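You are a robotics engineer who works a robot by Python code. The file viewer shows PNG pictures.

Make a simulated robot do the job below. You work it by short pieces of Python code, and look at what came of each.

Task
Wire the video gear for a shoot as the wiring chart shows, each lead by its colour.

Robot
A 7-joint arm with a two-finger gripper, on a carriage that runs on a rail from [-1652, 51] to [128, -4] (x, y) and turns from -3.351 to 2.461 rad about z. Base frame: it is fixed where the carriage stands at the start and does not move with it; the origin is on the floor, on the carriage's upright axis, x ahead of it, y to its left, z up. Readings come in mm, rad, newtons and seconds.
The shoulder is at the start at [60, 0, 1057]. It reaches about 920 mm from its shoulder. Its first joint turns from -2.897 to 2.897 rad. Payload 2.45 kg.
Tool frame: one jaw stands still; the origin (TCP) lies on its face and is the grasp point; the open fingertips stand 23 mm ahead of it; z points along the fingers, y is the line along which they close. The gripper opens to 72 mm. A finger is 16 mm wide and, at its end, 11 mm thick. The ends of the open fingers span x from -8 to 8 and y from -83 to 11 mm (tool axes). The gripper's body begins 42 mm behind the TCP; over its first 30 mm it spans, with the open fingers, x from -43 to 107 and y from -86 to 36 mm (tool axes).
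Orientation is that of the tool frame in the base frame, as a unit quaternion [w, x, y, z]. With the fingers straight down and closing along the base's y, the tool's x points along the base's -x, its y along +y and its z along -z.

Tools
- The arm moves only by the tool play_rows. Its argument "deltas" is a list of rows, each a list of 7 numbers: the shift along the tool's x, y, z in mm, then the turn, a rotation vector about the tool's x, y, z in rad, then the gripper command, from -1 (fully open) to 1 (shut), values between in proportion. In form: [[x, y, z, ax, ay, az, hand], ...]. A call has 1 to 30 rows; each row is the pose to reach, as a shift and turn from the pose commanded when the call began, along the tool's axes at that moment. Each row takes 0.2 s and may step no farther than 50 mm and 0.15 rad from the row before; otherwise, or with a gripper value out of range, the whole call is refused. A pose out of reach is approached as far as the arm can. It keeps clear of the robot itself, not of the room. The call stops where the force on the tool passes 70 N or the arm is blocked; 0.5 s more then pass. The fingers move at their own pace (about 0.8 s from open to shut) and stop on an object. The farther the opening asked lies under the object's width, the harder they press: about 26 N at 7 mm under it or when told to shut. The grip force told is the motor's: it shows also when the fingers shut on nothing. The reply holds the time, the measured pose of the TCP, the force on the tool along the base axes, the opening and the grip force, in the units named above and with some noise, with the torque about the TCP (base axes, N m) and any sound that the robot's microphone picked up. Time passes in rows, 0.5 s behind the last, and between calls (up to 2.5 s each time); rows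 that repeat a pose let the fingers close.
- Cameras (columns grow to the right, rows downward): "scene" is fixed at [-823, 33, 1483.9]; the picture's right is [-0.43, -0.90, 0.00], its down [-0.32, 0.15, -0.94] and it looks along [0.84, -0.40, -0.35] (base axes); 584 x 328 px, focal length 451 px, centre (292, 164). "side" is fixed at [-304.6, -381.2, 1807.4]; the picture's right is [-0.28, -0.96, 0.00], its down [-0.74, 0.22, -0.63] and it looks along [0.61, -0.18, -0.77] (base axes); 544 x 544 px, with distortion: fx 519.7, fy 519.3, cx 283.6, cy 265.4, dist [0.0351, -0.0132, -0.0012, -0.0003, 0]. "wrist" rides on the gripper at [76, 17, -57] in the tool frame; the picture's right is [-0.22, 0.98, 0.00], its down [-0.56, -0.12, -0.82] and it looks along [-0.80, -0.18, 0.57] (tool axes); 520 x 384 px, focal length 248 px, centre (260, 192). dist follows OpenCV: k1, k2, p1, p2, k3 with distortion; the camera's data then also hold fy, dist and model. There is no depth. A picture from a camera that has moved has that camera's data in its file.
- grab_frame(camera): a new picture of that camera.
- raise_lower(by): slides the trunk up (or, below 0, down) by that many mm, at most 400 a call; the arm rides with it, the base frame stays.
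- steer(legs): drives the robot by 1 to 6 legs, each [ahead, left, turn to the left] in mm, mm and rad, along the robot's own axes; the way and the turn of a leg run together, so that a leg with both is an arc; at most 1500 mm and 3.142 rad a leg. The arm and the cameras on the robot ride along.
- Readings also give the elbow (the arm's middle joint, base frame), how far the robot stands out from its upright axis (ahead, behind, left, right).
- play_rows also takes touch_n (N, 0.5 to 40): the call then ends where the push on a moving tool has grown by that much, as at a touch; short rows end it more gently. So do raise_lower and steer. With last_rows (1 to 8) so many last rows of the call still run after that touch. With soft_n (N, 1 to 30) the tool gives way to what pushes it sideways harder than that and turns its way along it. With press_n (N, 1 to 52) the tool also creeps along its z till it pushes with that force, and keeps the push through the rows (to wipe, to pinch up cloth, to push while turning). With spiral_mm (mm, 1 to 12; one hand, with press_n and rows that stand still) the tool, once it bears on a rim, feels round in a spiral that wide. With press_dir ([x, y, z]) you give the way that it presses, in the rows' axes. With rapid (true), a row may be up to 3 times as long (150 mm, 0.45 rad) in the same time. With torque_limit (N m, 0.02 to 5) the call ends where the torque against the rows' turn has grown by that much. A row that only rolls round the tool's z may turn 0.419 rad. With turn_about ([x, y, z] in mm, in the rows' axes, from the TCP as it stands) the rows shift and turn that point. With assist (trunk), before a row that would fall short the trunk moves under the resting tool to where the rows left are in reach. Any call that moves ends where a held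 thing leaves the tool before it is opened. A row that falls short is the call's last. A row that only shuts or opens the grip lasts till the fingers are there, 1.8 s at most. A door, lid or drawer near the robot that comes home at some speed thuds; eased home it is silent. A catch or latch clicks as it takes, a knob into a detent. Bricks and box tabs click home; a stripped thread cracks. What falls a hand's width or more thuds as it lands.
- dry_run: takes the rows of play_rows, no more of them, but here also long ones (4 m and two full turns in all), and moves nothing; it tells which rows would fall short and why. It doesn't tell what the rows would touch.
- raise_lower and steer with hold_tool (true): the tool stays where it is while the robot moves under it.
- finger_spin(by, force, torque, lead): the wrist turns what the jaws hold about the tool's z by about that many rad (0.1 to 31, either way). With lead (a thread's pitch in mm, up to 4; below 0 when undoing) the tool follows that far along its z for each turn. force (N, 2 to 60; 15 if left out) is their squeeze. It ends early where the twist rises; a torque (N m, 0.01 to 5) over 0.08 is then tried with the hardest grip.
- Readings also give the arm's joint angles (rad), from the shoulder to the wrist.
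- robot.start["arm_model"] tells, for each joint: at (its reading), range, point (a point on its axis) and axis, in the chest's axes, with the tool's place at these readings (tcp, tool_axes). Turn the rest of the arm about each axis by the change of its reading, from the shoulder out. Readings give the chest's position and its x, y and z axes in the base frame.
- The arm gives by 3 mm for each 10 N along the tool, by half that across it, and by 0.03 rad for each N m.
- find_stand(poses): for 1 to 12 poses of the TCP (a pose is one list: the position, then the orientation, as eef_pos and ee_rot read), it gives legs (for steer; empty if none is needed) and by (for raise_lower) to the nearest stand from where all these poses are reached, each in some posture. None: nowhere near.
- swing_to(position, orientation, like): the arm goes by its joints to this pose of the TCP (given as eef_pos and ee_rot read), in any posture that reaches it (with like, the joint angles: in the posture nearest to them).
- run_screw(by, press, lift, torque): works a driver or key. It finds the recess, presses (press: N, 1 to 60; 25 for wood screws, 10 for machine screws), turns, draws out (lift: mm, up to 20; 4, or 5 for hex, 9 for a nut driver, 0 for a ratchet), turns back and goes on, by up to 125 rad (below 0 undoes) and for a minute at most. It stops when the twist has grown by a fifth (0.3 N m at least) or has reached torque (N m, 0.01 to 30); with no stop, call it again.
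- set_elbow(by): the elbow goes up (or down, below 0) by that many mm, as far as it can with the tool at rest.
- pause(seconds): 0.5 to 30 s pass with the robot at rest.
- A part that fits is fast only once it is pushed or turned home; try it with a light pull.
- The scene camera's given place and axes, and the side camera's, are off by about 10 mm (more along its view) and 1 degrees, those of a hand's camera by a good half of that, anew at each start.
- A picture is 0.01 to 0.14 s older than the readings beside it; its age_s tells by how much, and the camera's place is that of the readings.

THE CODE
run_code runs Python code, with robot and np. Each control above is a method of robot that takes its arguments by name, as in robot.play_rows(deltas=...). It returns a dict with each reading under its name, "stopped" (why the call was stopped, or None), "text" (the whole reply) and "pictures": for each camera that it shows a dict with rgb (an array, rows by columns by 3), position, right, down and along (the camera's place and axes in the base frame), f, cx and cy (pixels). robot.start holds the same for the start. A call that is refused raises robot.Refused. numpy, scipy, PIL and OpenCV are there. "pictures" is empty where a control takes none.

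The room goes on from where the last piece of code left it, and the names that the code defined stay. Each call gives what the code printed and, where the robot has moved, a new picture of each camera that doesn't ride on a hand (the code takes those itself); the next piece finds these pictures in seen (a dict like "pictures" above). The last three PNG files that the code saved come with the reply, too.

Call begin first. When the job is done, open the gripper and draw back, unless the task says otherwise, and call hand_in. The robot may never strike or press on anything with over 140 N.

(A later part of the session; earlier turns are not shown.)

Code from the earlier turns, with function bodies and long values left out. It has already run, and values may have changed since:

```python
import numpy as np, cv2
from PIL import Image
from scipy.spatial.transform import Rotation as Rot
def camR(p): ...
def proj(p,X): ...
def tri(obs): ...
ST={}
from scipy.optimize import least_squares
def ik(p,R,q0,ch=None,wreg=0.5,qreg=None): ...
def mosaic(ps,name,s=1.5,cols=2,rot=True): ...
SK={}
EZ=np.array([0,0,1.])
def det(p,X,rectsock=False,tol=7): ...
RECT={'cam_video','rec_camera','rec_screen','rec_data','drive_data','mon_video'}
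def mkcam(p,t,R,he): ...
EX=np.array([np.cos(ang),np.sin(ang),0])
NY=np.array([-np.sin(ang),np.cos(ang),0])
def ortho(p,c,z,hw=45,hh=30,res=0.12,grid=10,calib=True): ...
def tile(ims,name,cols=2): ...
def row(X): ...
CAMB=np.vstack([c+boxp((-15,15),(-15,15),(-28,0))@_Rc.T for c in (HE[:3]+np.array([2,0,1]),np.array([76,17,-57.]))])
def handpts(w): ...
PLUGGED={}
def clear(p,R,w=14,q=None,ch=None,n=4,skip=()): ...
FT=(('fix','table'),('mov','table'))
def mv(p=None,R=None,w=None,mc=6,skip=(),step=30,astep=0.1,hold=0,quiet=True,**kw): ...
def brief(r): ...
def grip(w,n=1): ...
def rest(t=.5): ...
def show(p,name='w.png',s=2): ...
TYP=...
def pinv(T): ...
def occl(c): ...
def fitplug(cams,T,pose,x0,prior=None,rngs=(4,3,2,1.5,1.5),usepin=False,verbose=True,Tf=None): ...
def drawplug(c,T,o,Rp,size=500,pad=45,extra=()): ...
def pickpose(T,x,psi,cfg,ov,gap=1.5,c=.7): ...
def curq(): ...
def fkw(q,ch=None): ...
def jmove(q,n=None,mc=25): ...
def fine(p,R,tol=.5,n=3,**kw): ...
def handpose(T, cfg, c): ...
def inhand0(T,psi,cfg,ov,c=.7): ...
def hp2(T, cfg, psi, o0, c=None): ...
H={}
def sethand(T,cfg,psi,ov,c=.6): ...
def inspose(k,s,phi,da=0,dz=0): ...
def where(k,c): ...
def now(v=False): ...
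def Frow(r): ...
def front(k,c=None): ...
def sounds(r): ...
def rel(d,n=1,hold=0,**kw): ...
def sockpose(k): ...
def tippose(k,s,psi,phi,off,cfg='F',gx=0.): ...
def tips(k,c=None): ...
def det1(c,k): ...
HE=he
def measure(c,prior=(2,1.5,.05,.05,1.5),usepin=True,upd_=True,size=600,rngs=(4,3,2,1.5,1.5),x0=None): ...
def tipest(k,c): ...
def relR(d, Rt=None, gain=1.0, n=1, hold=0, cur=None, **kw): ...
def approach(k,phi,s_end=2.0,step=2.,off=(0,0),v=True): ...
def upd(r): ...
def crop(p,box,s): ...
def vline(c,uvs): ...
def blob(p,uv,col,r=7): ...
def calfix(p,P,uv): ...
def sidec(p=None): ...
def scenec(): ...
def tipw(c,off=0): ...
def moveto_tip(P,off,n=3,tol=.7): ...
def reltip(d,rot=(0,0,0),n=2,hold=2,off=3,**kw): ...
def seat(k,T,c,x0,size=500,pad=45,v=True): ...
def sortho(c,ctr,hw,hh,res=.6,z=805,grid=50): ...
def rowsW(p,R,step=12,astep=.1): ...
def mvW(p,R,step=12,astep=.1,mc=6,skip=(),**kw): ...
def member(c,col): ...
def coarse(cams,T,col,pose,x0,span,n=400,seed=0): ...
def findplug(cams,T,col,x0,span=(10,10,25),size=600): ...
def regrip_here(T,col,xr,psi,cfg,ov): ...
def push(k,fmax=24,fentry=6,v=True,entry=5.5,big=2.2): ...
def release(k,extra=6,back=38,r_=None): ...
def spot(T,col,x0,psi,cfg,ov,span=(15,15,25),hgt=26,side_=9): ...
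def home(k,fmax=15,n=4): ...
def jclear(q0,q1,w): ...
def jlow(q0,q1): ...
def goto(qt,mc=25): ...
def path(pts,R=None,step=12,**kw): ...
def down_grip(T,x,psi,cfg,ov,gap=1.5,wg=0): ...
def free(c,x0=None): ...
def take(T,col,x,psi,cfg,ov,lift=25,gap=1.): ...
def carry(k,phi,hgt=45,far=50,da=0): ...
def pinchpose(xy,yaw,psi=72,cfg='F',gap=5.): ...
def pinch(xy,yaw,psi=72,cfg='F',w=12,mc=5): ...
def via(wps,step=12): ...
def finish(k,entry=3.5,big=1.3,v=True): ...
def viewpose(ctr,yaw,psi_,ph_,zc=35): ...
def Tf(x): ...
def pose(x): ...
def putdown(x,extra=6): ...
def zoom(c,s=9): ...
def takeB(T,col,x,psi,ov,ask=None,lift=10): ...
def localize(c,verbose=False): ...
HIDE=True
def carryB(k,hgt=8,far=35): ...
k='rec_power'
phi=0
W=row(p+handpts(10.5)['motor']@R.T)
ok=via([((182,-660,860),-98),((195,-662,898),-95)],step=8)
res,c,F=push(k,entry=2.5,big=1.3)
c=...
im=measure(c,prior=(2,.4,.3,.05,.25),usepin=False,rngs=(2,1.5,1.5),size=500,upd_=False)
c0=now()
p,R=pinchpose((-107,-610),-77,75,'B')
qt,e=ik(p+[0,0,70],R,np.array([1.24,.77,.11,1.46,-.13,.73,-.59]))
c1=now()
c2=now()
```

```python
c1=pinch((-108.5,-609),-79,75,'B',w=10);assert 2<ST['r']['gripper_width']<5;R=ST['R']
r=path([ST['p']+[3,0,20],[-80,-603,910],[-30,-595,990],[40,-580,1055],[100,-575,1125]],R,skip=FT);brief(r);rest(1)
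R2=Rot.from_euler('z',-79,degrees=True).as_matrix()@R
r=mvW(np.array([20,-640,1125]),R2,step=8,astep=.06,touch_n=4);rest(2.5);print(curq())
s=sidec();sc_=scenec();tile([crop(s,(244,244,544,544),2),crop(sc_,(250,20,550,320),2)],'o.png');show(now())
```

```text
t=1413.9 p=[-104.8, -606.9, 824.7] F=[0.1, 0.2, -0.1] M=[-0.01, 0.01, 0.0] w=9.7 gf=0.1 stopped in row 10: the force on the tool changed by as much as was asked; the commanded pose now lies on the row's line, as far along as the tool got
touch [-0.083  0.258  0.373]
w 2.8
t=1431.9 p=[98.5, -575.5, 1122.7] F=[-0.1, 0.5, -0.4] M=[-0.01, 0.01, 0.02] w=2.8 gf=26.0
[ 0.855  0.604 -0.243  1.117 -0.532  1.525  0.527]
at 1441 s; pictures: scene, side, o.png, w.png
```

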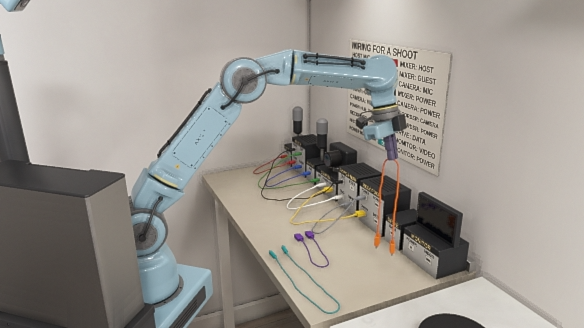

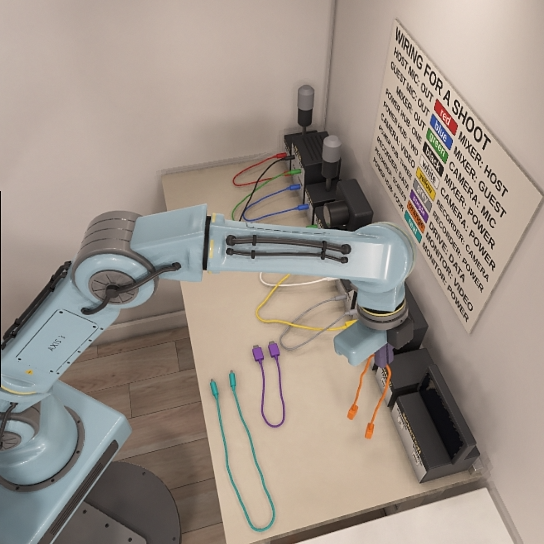

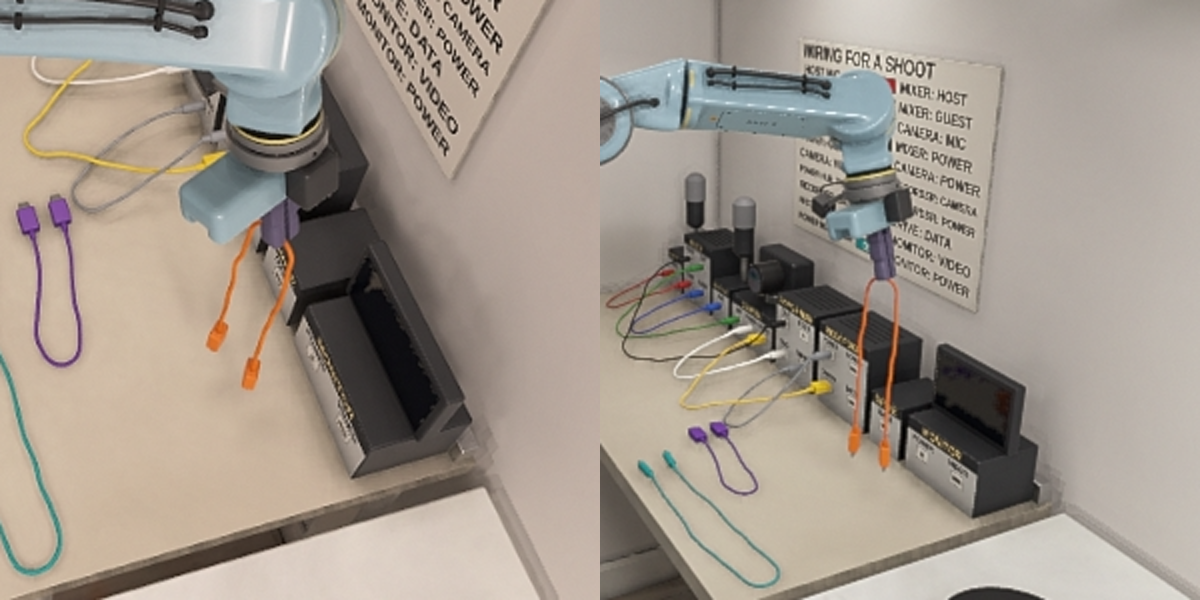

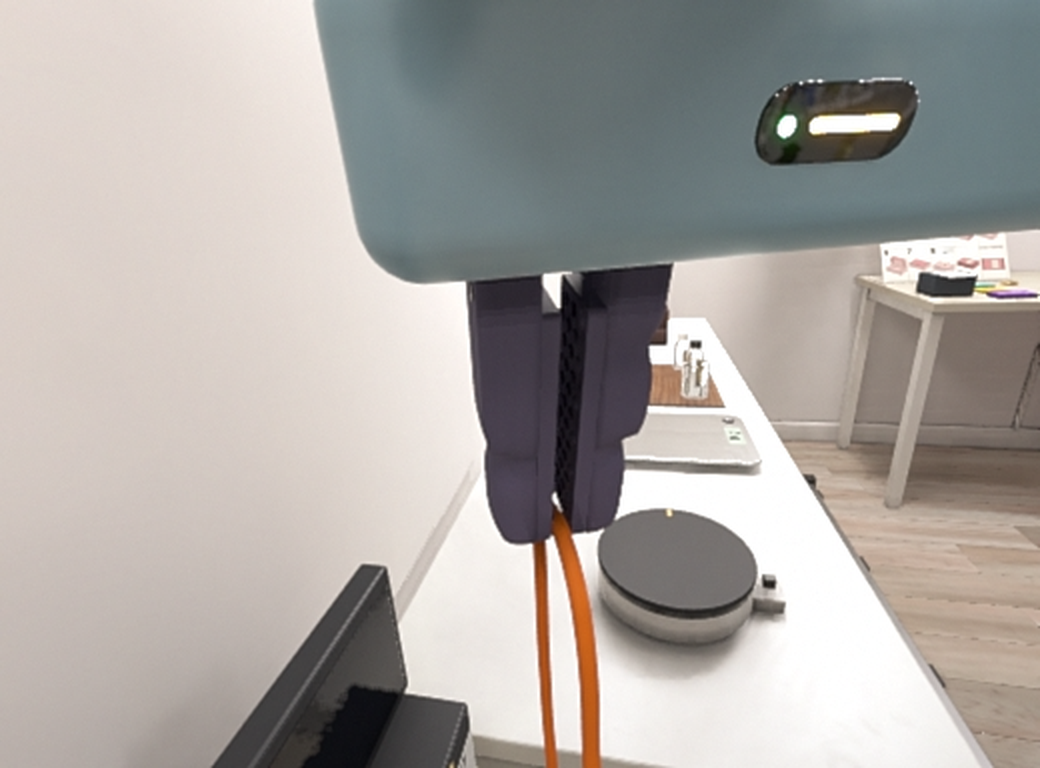

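```python
B1,e1=tri([(s,(352.5,412.5)),(sc_,(377,240.5))]);B2,e2=tri([(s,(369.5,430.5)),(sc_,(392.5,247))]);print(B1,B2,e1,e2)
off=ST['p']-((B1+B2)/2-[0,0,23]);print(off)
tp=np.array([8,-692,800.]);u=np.array([-.375,.927,0]);ims=[]
r=mv(tp+off+[0,0,15],R2,step=7,touch_n=4);rest(1.5)
for a_,dz in ((0,1),(22,-8),(45,-17),(75,-30),(110,-52),(160,-110),(205,-190)):
    r=mv(tp+off+u*a_+[0,0,dz],R2,step=8,touch_n=4)
    if a_>0: ims.append(crop(scenec(),(340,210,450,300),4))
tile(ims,'o.png',3);print(ST['p'])
```

```text
[  44.618 -631.486  860.183] [   3.414 -650.684  856.949] [1.3, 1.3] [0.7, 0.7]
[ -3.816   1.685 290.334]
t=1449.9 p=[-10.4, -647.7, 1075.2] F=[0.6, -0.3, 0.7] M=[-0.02, -0.02, 0.0] w=2.8 gf=25.9
t=1451.7 p=[-25.0, -620.8, 1057.1] F=[0.4, 0.1, -1.0] M=[-0.03, 0.02, 0.0] w=2.8 gf=25.8
[ -72.1 -501.8  900. ]
at 1462 s; pictures: scene, side, o.png
```

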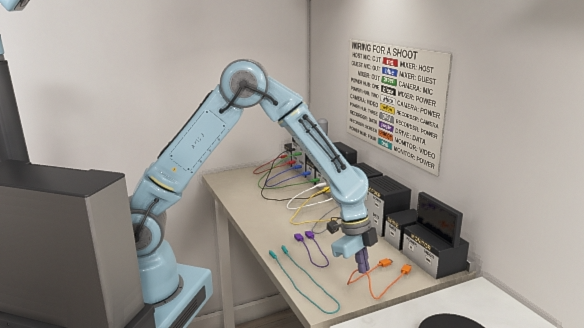

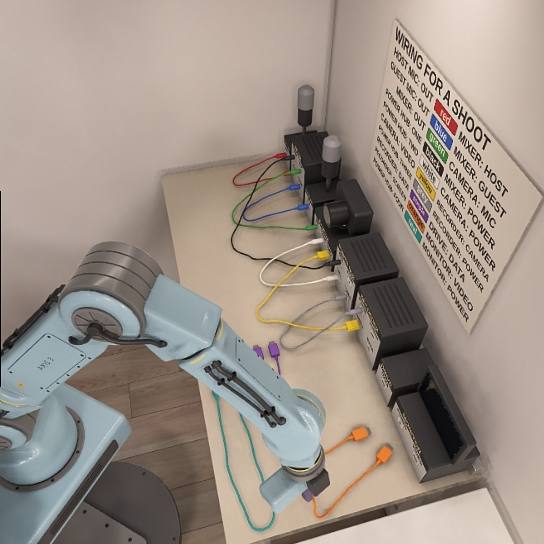

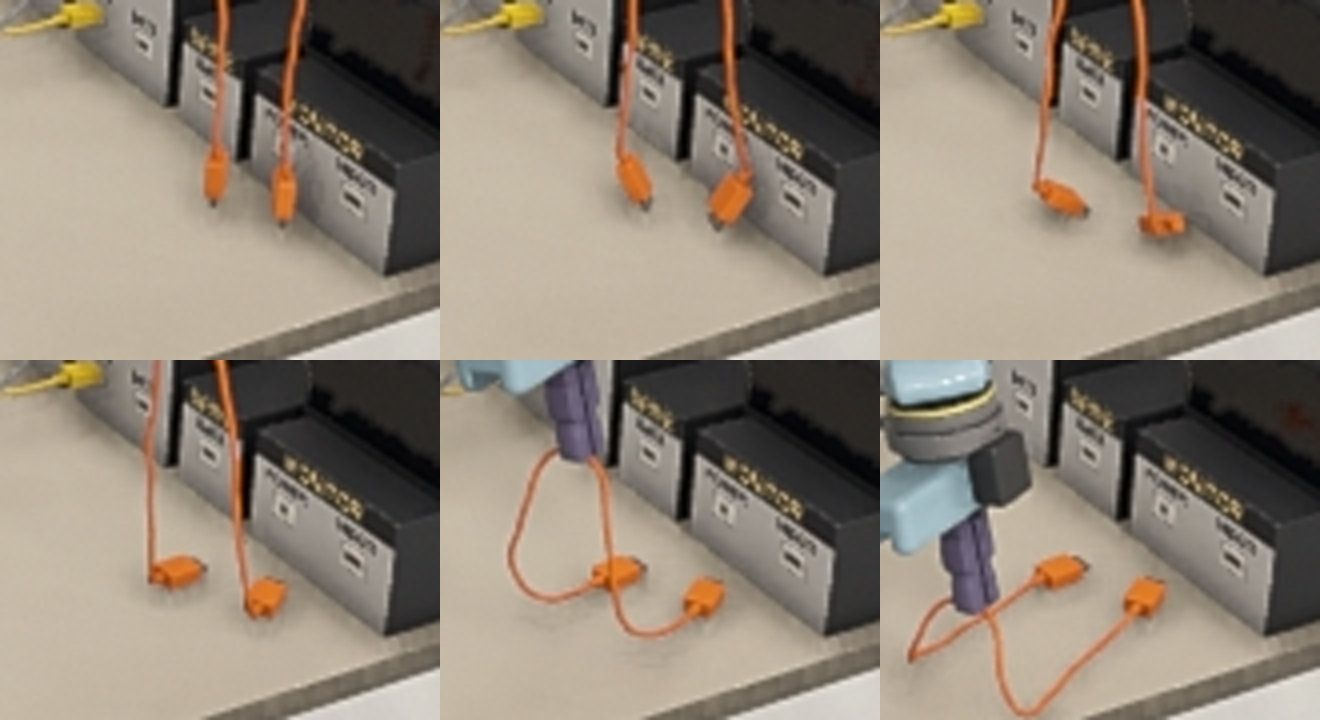

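```python
s=sidec();Image.fromarray(sortho(s,(50,-540),200,200,res=.5)).save('o.png');show(now())
```

```text
at 1463 s; pictures: o.png, w.png
```

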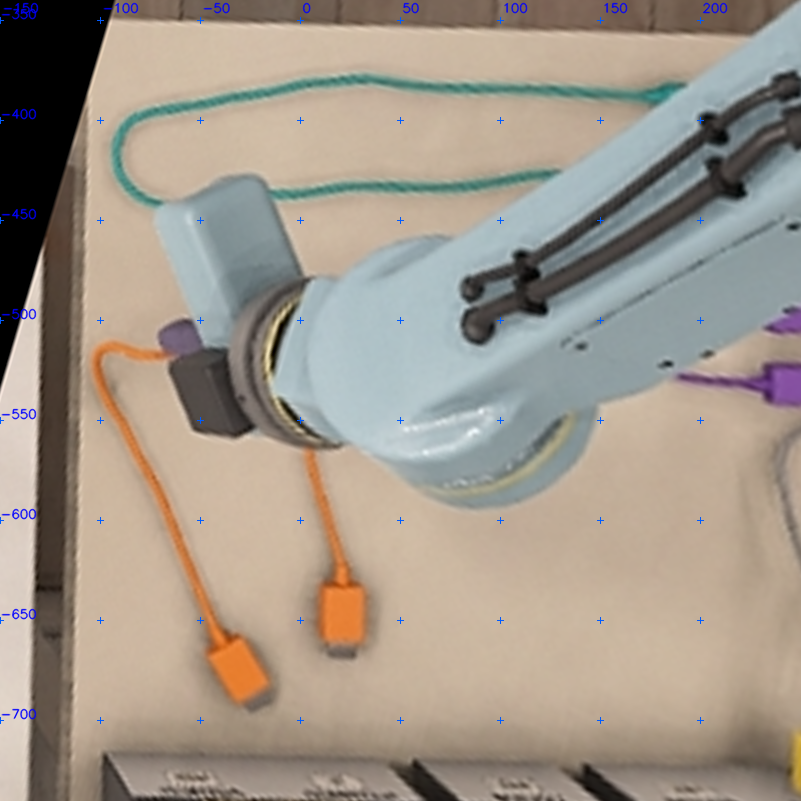

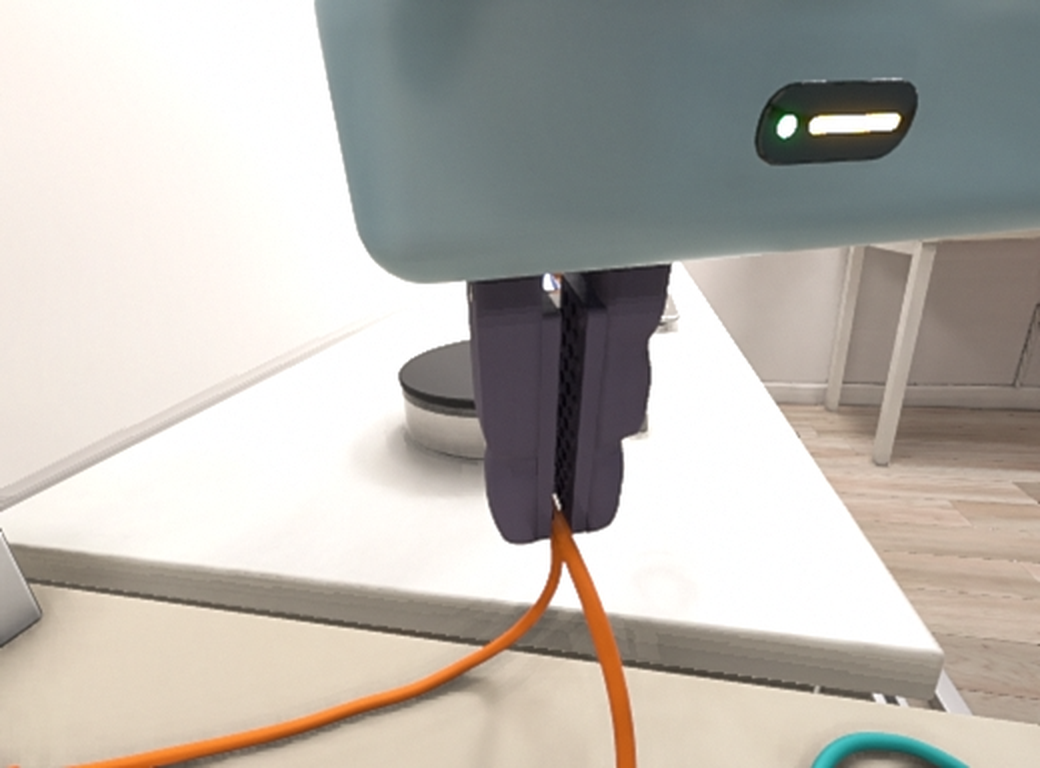

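```python
r=path([[-55,-475,870],[-42,-458,833]],R2,step=8,skip=FT);grip(12);rel(ST['R'][:,1]*2);mv(ST['p']+[0,0,45],skip=FT,step=8);mv(ST['p']+[60,-20,60])
T=TYP['usb'];x0=[259,-531,0];p,R=pickpose(T,x0,45,'F',11);qt,e=ik(p+[0,0,90],R,np.array([.7,.6,-.2,2.1,-1.4,-1.1,-2.2]));print(qt,e,curq());goto(qt)
x,im,c=spot(T,'purple',x0,45,'F',11,hgt=28,span=(10,10,12));show(c);Image.fromarray(im).save('m.png')
s=sidec();Image.fromarray(sortho(s,(100,-540),250,200,res=.5)).save('o.png')
```

```text
[ 0.762  0.696 -0.262  1.855 -1.673 -1.349 -2.123] 0.0007511354999962161 [ 0.798  0.449 -0.33   2.066 -0.272  0.565  0.876]
jmove (36.0, 'cam', 'dev') [ 0.777  0.695 -0.241  1.859 -1.681 -1.335 -2.126]
coarse [ 258.782 -530.271    1.299] 0.4
fit [ 259.702 -530.321   -1.019] n 84 med px 0.17
at 1481 s; pictures: scene, side, w.png, m.png, o.png
```

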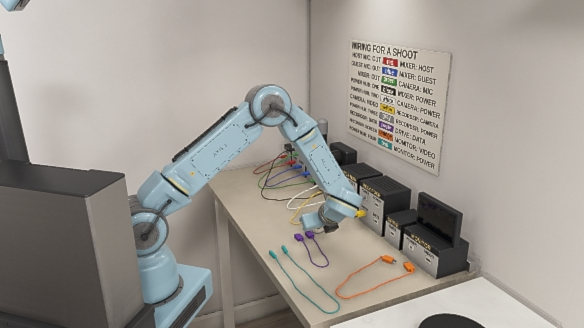

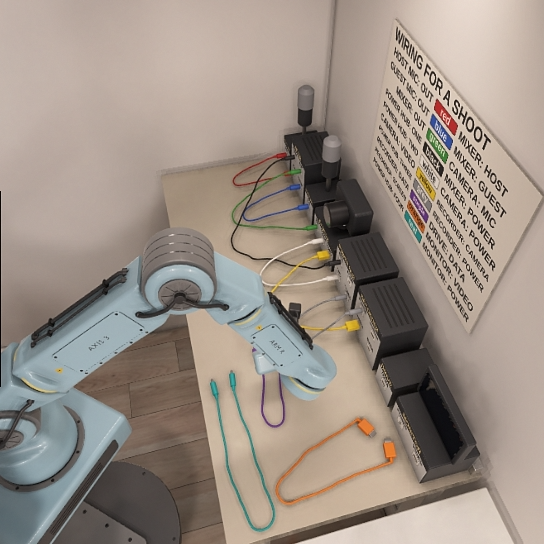

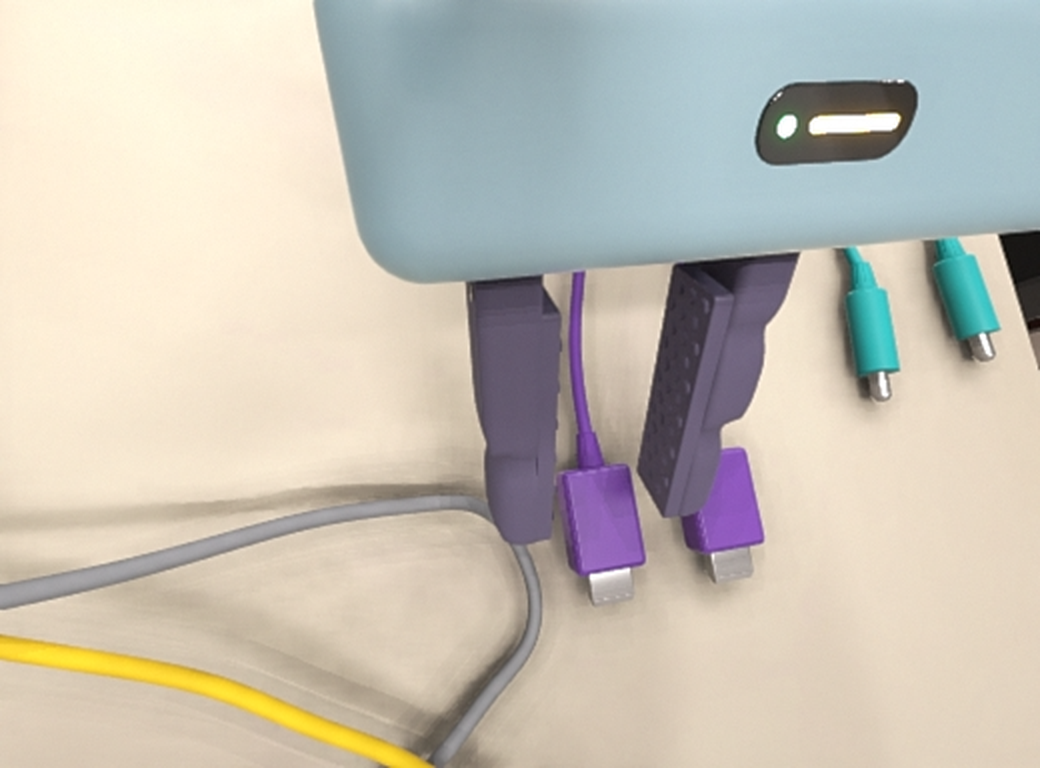

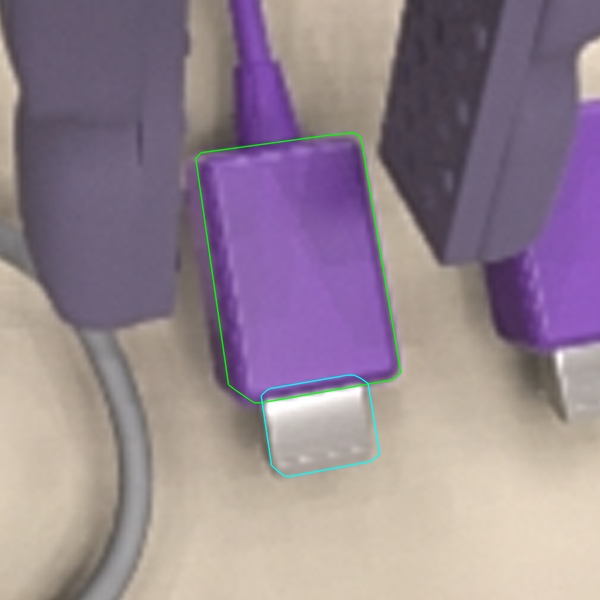

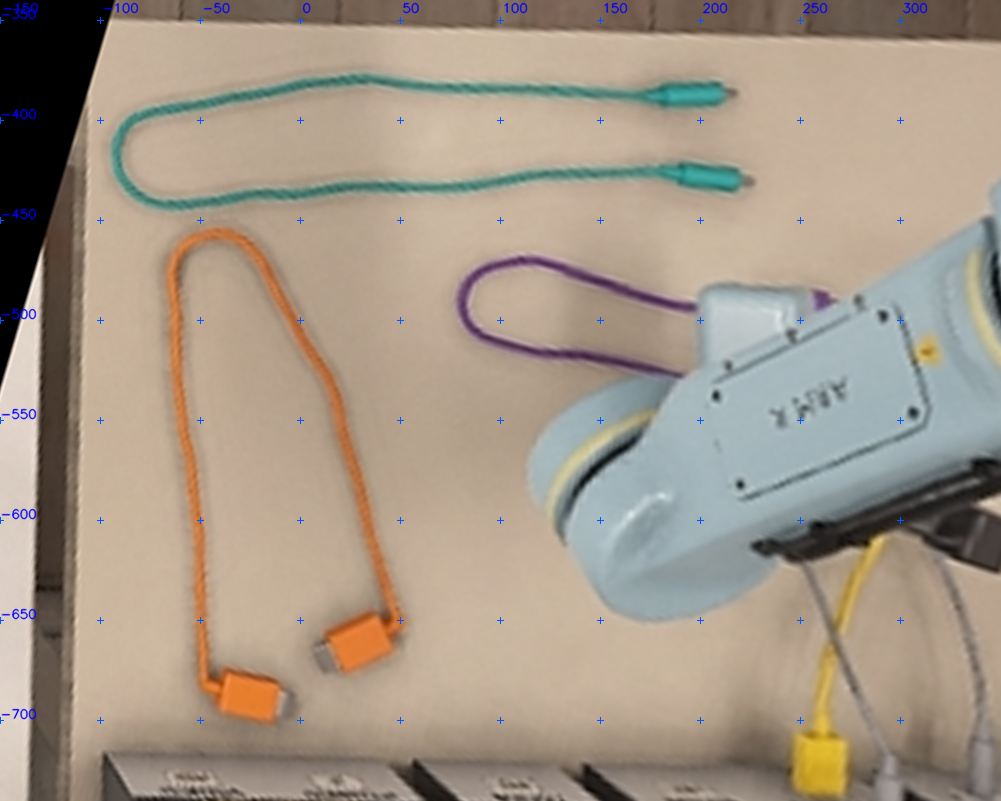

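```python
cs=[c];ctr=np.array([248,-531,805.])
for psi_,ph_ in ((72,0),(55,-35)):
    P,R=viewpose(ctr,-10,psi_,ph_);mv(P,R,step=12,mc=20,w=45);rest();cs.append(now())
def Tf(x): return dict(TYP['usb'],w=x[3],h=x[4],L=x[5])
xx=fitplug(cs,T,pose,[259.7,-531,-1,19.5,10.5,28,0],prior=[5,5,5,3,3,3,.3],Tf=Tf,rngs=(3,2,1.5,1.5,1.5))
xo=fitplug(cs,T,pose,[260,-496,-1,19.5,10.5,28,0],prior=[5,5,5,3,3,3,.3],Tf=Tf,rngs=(4,3,2,1.5,1.5,1.5))
tile([drawplug(c_,Tf(xx),*pose(xx),size=400,pad=28) for c_ in cs]+[drawplug(c_,Tf(xo),*pose(xo),size=400,pad=28) for c_ in cs],'m.png',3)
```

```text
fit [ 259.858 -530.949   -1.229   19.548    9.947   26.805    0.758] n 266 med px 0.4
fit [ 260.554 -494.791   -0.927   20.141    8.473   26.028    1.288] n 194 med px 0.18
at 1485 s; pictures: scene, side, m.png
```

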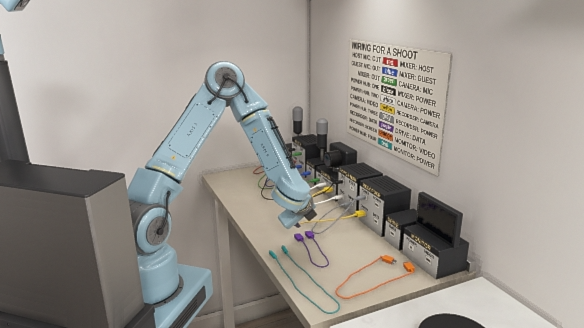

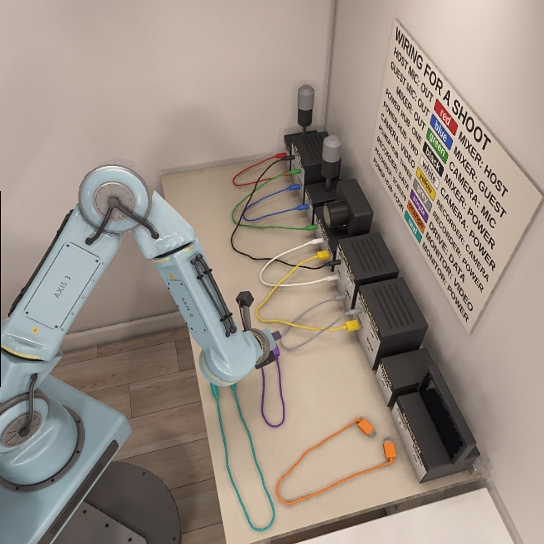

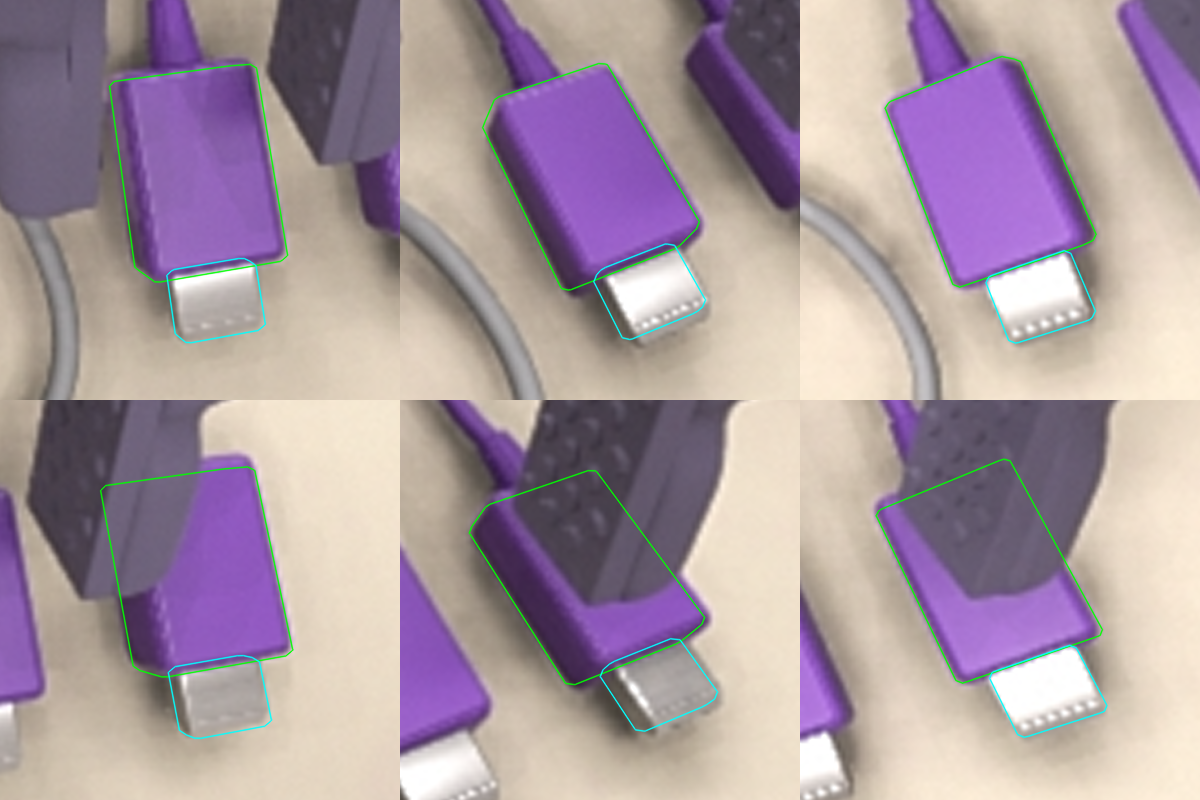

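```python
TYP['usb'].update(w=20.,h=10.5,L=28.);T=TYP['usb']
x,im,c=spot(T,'purple',[260,-531,-1],45,'F',11,hgt=26,span=(3,3,4));grip(23.5);print(ST['r']['gripper_width'])
ims=take(T,'purple',x,45,'F',11,lift=30,gap=1.3)
if ims: tile([im]+ims,'m.png',3)
print(curq())
```

```text
coarse [ 259.561 -530.93     2.087] 0.31
fit [ 260.435 -530.963   -0.169] n 88 med px 0.21
23.7
t=1492.9 p=[228.9, -542.5, 822.4] F=[-0.3, -0.7, -0.2] M=[-0.01, 0.03, 0.02] w=23.7 gf=0.0 stopped in row 10: the force on the tool changed by as much as was asked; the commanded pose now lies on the row's line, as far along as the tool got
touch [ 1.665 -0.252 -1.403] True [-0.3, -0.7, -0.2]
t=1493.5 p=[228.9, -542.4, 822.4] F=[0.1, 1.0, 0.6] M=[0.03, 0.01, -0.01] w=18.8 gf=26.0 mean force: [-0.21, -0.17, 0.07]
fit [-2.596 -0.037 -0.003  0.001  0.077] n 99 med px 0.11
fit [-2.565 -0.144 -0.005  0.     0.428] n 99 med px 0.21
free [-2.345 -0.045 -1.106 -1.727  0.594] w 18.8
[ 0.483  0.927 -0.67   1.855 -1.278 -1.648 -2.22 ]
at 1495 s; pictures: scene, side, m.png
```

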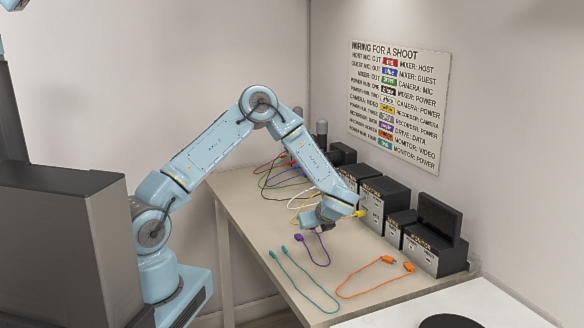

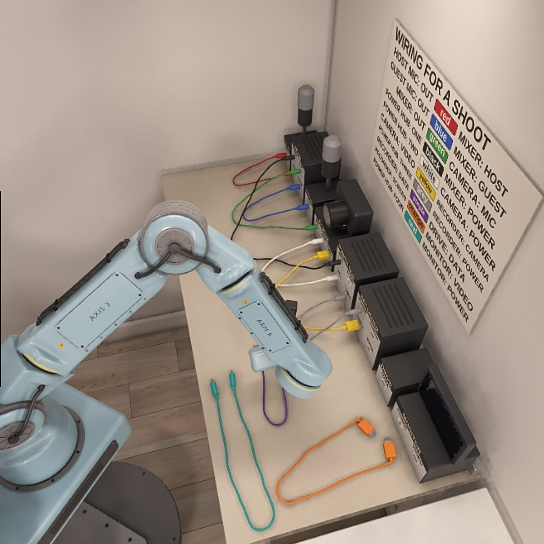

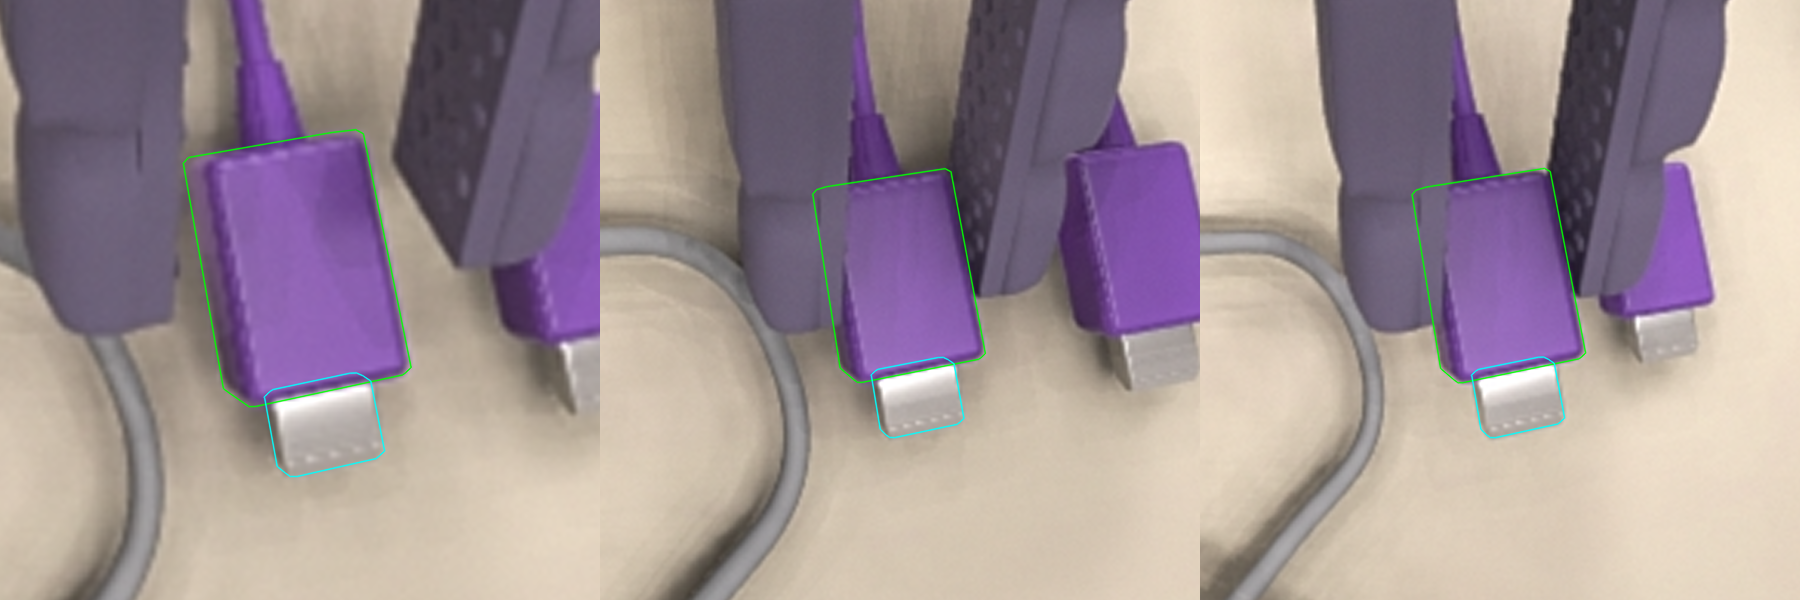

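```python
k='drive_data';phi=0
p,R=inspose(k,0,phi);W=row(p+CAMB@R.T);print(W.min(0),W.max(0))
ok=via([((235,-555,865),-15),((175,-615,872),-52),((110,-650,865),-82)])
if ok:
    im=carry(k,phi,hgt=15,far=40);Image.fromarray(im).save('m.png')
    c=approach(k,phi,1.5,v=False);show(c,'w.png');print(tipest(k,c),c.get('seen'))
```

```text
[ 38.481  -4.307 945.559] [ 81.514  39.991 989.652]
fit [-2.486 -0.06  -0.008  0.     0.484] n 99 med px 0.19
[ 0.438  0.965 -0.784  1.868 -0.688 -0.761 -1.761] [-0.4, -0.4, -1.0] 18.8
[-0.27   0.209  0.229] ['mon_power']
at 1511 s; pictures: scene, side, m.png, w.png
```

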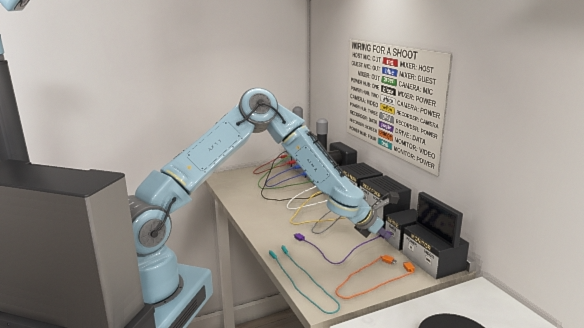

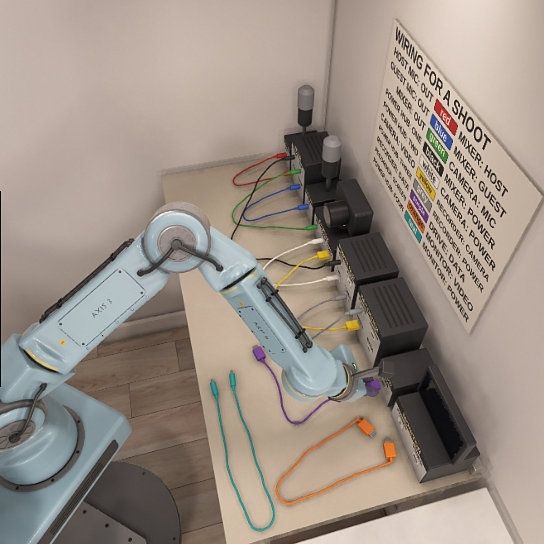

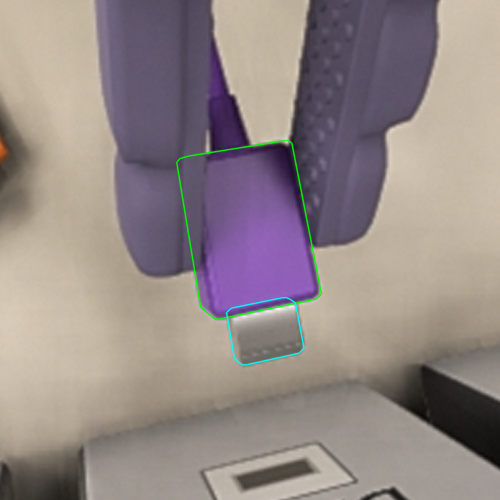

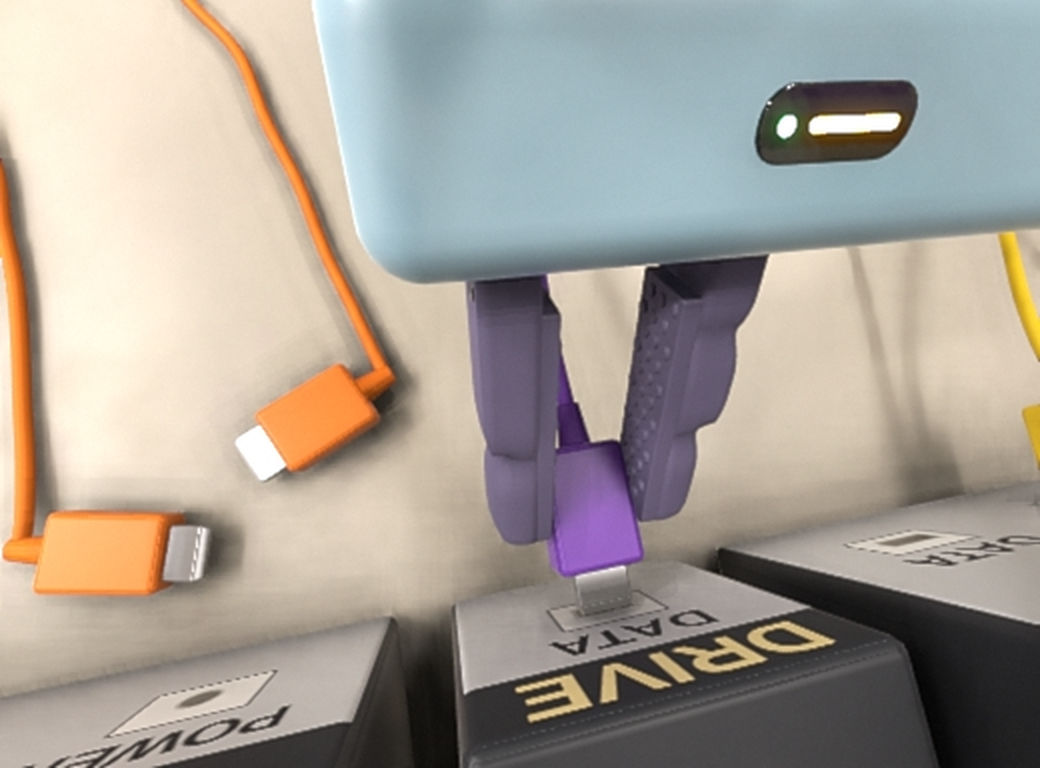

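```python
if finish(k,entry=2.2):
    mv(ST['p']+[0,45,50])
    x0=[258,-495,8];p,R=pickpose(T,x0,45,'F',11);qt,e=ik(p+[0,0,90],R,np.array([.7,.6,-.3,2.1,-1.4,-1.3,-2.2]));print(qt,e,curq());goto(qt)
    x,im,c=spot(T,'purple',x0,45,'F',11,hgt=28,span=(12,12,20));show(c);Image.fromarray(im).save('m.png')
```

```text
[-0.398 -0.449 -0.522] [ 0.329  0.36  -0.58 ] 18.8 []
  [-0.909 -1.151 -0.453] [-0.469  1.256 -2.62 ] 18.8 []
  [-0.486 -1.878 -1.674] [-1.02  2.94 -0.97] 18.8 []
  [-1.009 -3.051 -1.101] [-0.237  4.475 -0.68 ] 18.8 []
  [-0.735 -3.995 -0.692] [ 0.757  5.996 -0.81 ] 18.8 []
  [-0.63  -4.674 -0.889] [ 0.298  7.903 -0.72 ] 18.8 []
  [-1.032 -5.968 -0.538] [ 0.899 10.482 -0.79 ] 18.8 []
  [-1.137 -6.431 -0.57 ] [ 0.061 12.058 -0.93 ] 18.8 []
  SOUND 1517.3 heard: snap
  [-0.719 -8.493 -0.197] [-0.24   8.817 -1.57 ] 18.8 ['heard: snap']
  [-0.671 -8.592 -0.15 ] [-0.665  8.644 -1.69 ] 18.8 []
  [ 0.101 -9.985 -1.397] [-0.082 10.522 -1.02 ] 18.8 []
snap [-0.082 10.522 -1.02 ]
  home [  0.121 -10.035  -1.32 ] [ 0.32  12.736 -1.   ]
  home [  0.139 -10.01   -1.33 ] [ 1.334 15.898  0.26 ]
depth [  0.139 -10.01   -1.33 ]
[ 0.69   0.691 -0.357  1.903 -1.675 -1.455 -2.204] 0.0004738954925319442 [ 0.377  0.74  -0.852  2.026 -0.862 -0.719 -1.744]
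jmove (57.0, 'cam', 'dev') [ 0.696  0.686 -0.347  1.909 -1.676 -1.449 -2.208]
coarse [ 259.522 -493.866   14.511] 0.5
fit [ 260.386 -493.992   11.399] n 85 med px 0.21
at 1530 s; pictures: scene, side, a.png, w.png, m.png
```

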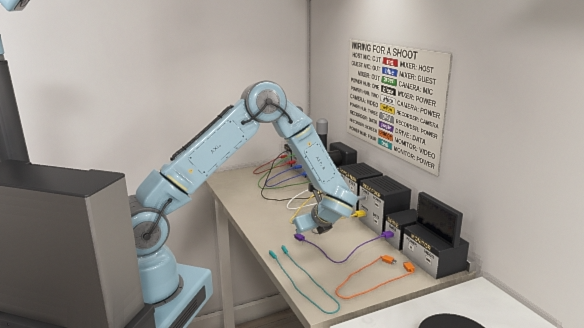

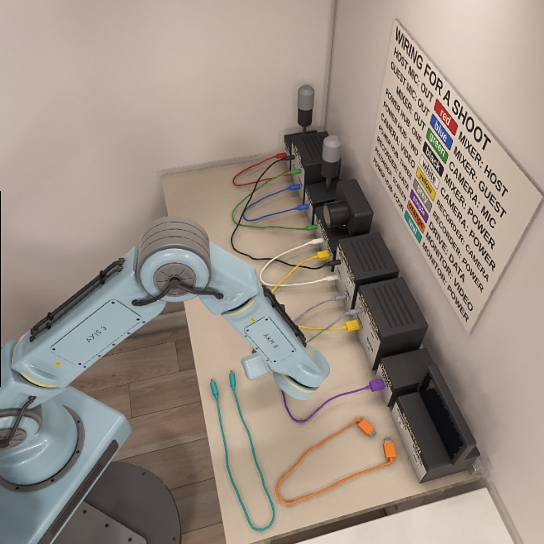

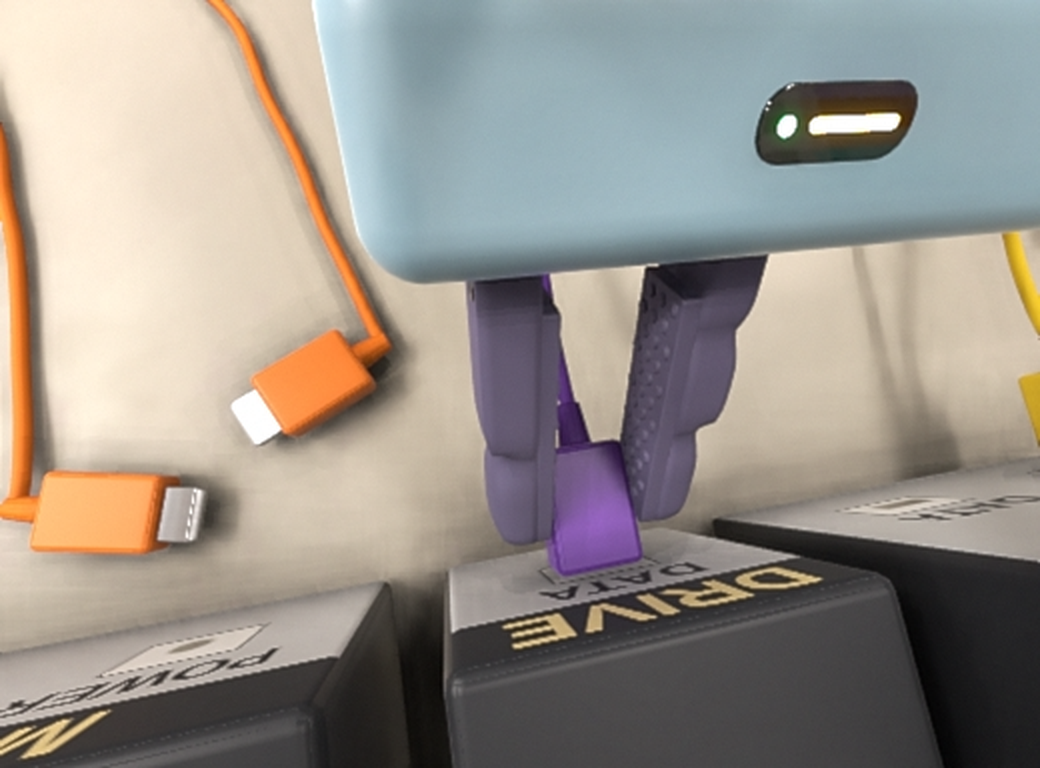

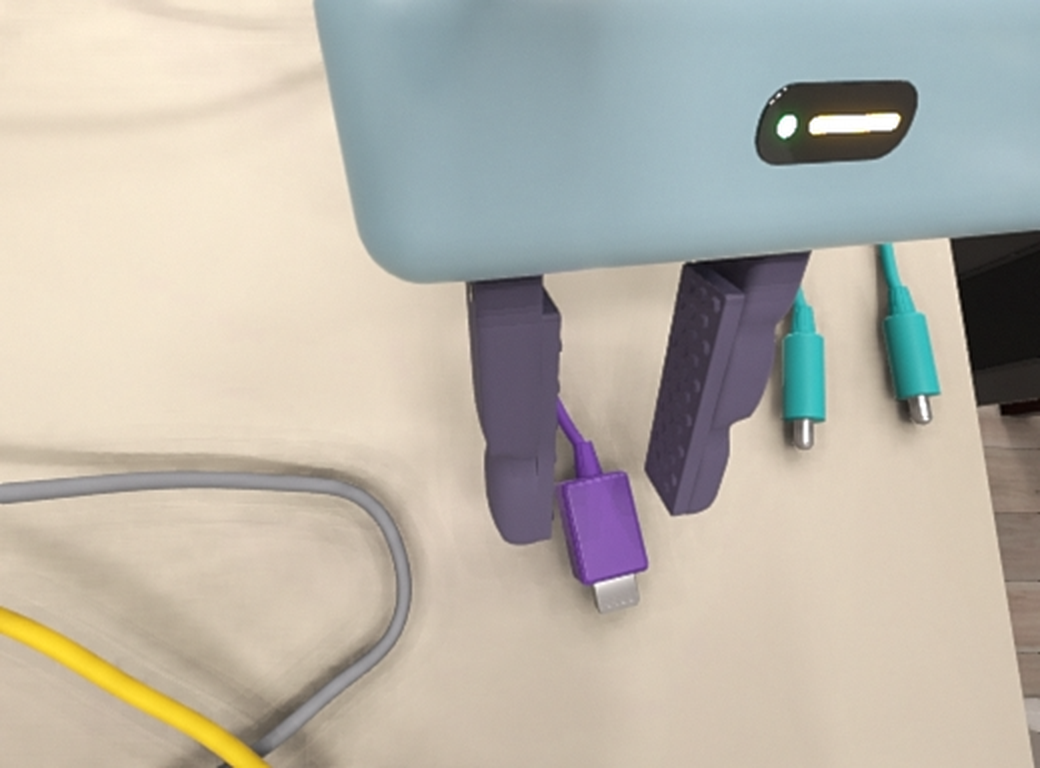

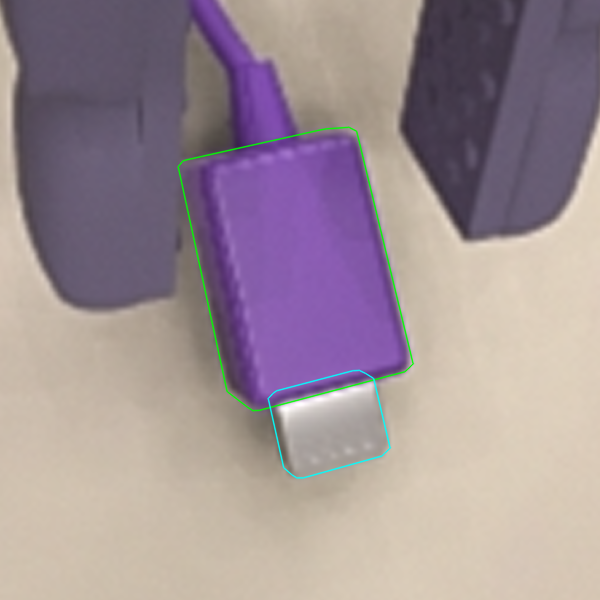

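```python
ims=take(T,'purple',x,45,'F',9.5,lift=30,gap=1.3)
k='rec_data';phi=0
if ims:
    p,R=inspose(k,0,phi);print(clear(p,R,19,n=6))
    ok=via([((245,-525,865),-10),((205,-590,872),-55),((175,-635,865),-85)])
    if ok:
        im=carry(k,phi,hgt=12,far=40);tile([ims[0][:500,50:550],ims[1][:500,50:550],im],'m.png',3)
        c=approach(k,phi,1.5,v=False);show(c,'w.png');print(tipest(k,c),c.get('seen'))
```

```text
t=1533.1 p=[228.7, -510.9, 833.0] F=[1.2, -0.8, 0.3] M=[-0.02, -0.03, -0.02] w=26.1 gf=0.0 stopped in row 5: the force on the tool changed by as much as was asked; the commanded pose now lies on the row's line, as far along as the tool got
touch [-1.225  1.646 10.17 ] True [1.2, -0.8, 0.3]
EARLY TOUCH
at 1533 s; pictures: scene, side
```

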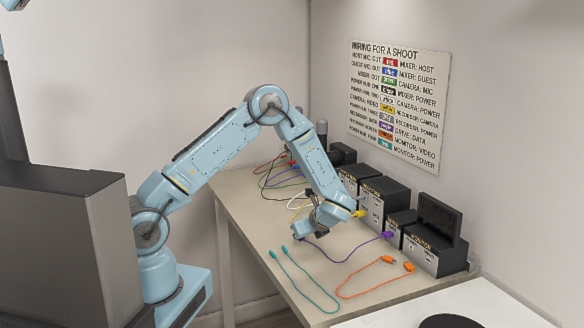

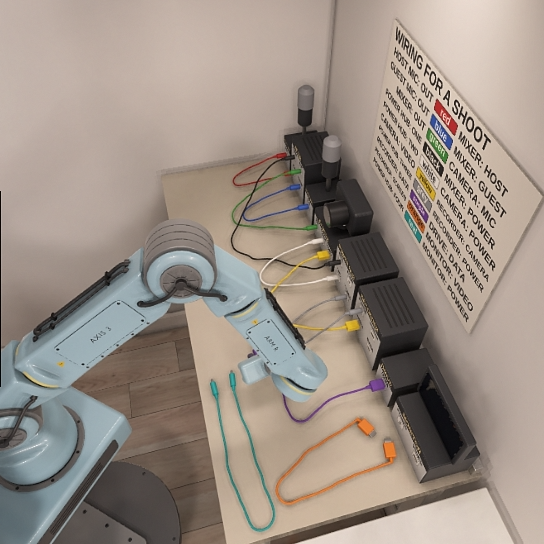

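```python
mv(ST['p']+[0,0,12],skip=FT,step=4)
x,im,c=spot(T,'purple',x,45,'F',9.5,hgt=24,span=(3,3,5))
ims=take(T,'purple',x,45,'F',9.5,lift=30,gap=2.8)
if ims:
    p,R=inspose(k,0,phi);print(clear(p,R,19,n=6))
    ok=via([((245,-525,865),-10),((205,-590,872),-55),((175,-635,865),-85)])
    if ok:
        im=carry(k,phi,hgt=12,far=40);tile([ims[0][:500,50:550],ims[1][:500,50:550],im],'m.png',3)
        c=approach(k,phi,1.5,v=False);show(c,'w.png');print(tipest(k,c),c.get('seen'))
```

```text
coarse [ 260.224 -493.399    7.357] 0.51
fit [ 260.987 -494.033   10.789] n 90 med px 0.15
t=1539.7 p=[228.7, -512.2, 823.2] F=[-0.5, -0.4, -0.7] M=[0.01, 0.01, -0.04] w=26.1 gf=0.0 stopped in row 10: the force on the tool changed by as much as was asked; the commanded pose now lies on the row's line, as far along as the tool got
touch [-1.593  0.706 -1.404] True [-0.5, -0.4, -0.7]
t=1540.5 p=[230.5, -513.1, 822.6] F=[0.0, -0.1, 0.3] M=[0.04, 0.02, -0.02] w=19.1 gf=25.9 mean force: [-0.16, 0.39, 0.16]
fit [ 0.312 -0.468 -0.004  0.001 -1.255] n 114 med px 0.13
fit [ 0.341 -0.51  -0.009  0.001 -1.007] n 114 med px 0.17
free [ 0.601 -0.237 -1.058 -0.272 -1.051] w 19.1
[(-0.3, 'cam', 'dev'), (7.0, 'palm', 'rec_power'), (12.6, 'fix', 'dev'), (13.2, 'mov', 'dev'), (33.1, 'mov', 'rec_camera'), (34.5, 'fix', 'table')]
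fit [ 0.368 -0.337 -0.014  0.002 -0.906] n 112 med px 0.18
[ 0.497  0.826 -0.436  1.899 -0.457 -0.466 -2.241] [0.2, -0.3, -0.7] 19.1
[-0.277  0.389 -0.28 ] []
at 1560 s; pictures: scene, side, m.png, w.png
```

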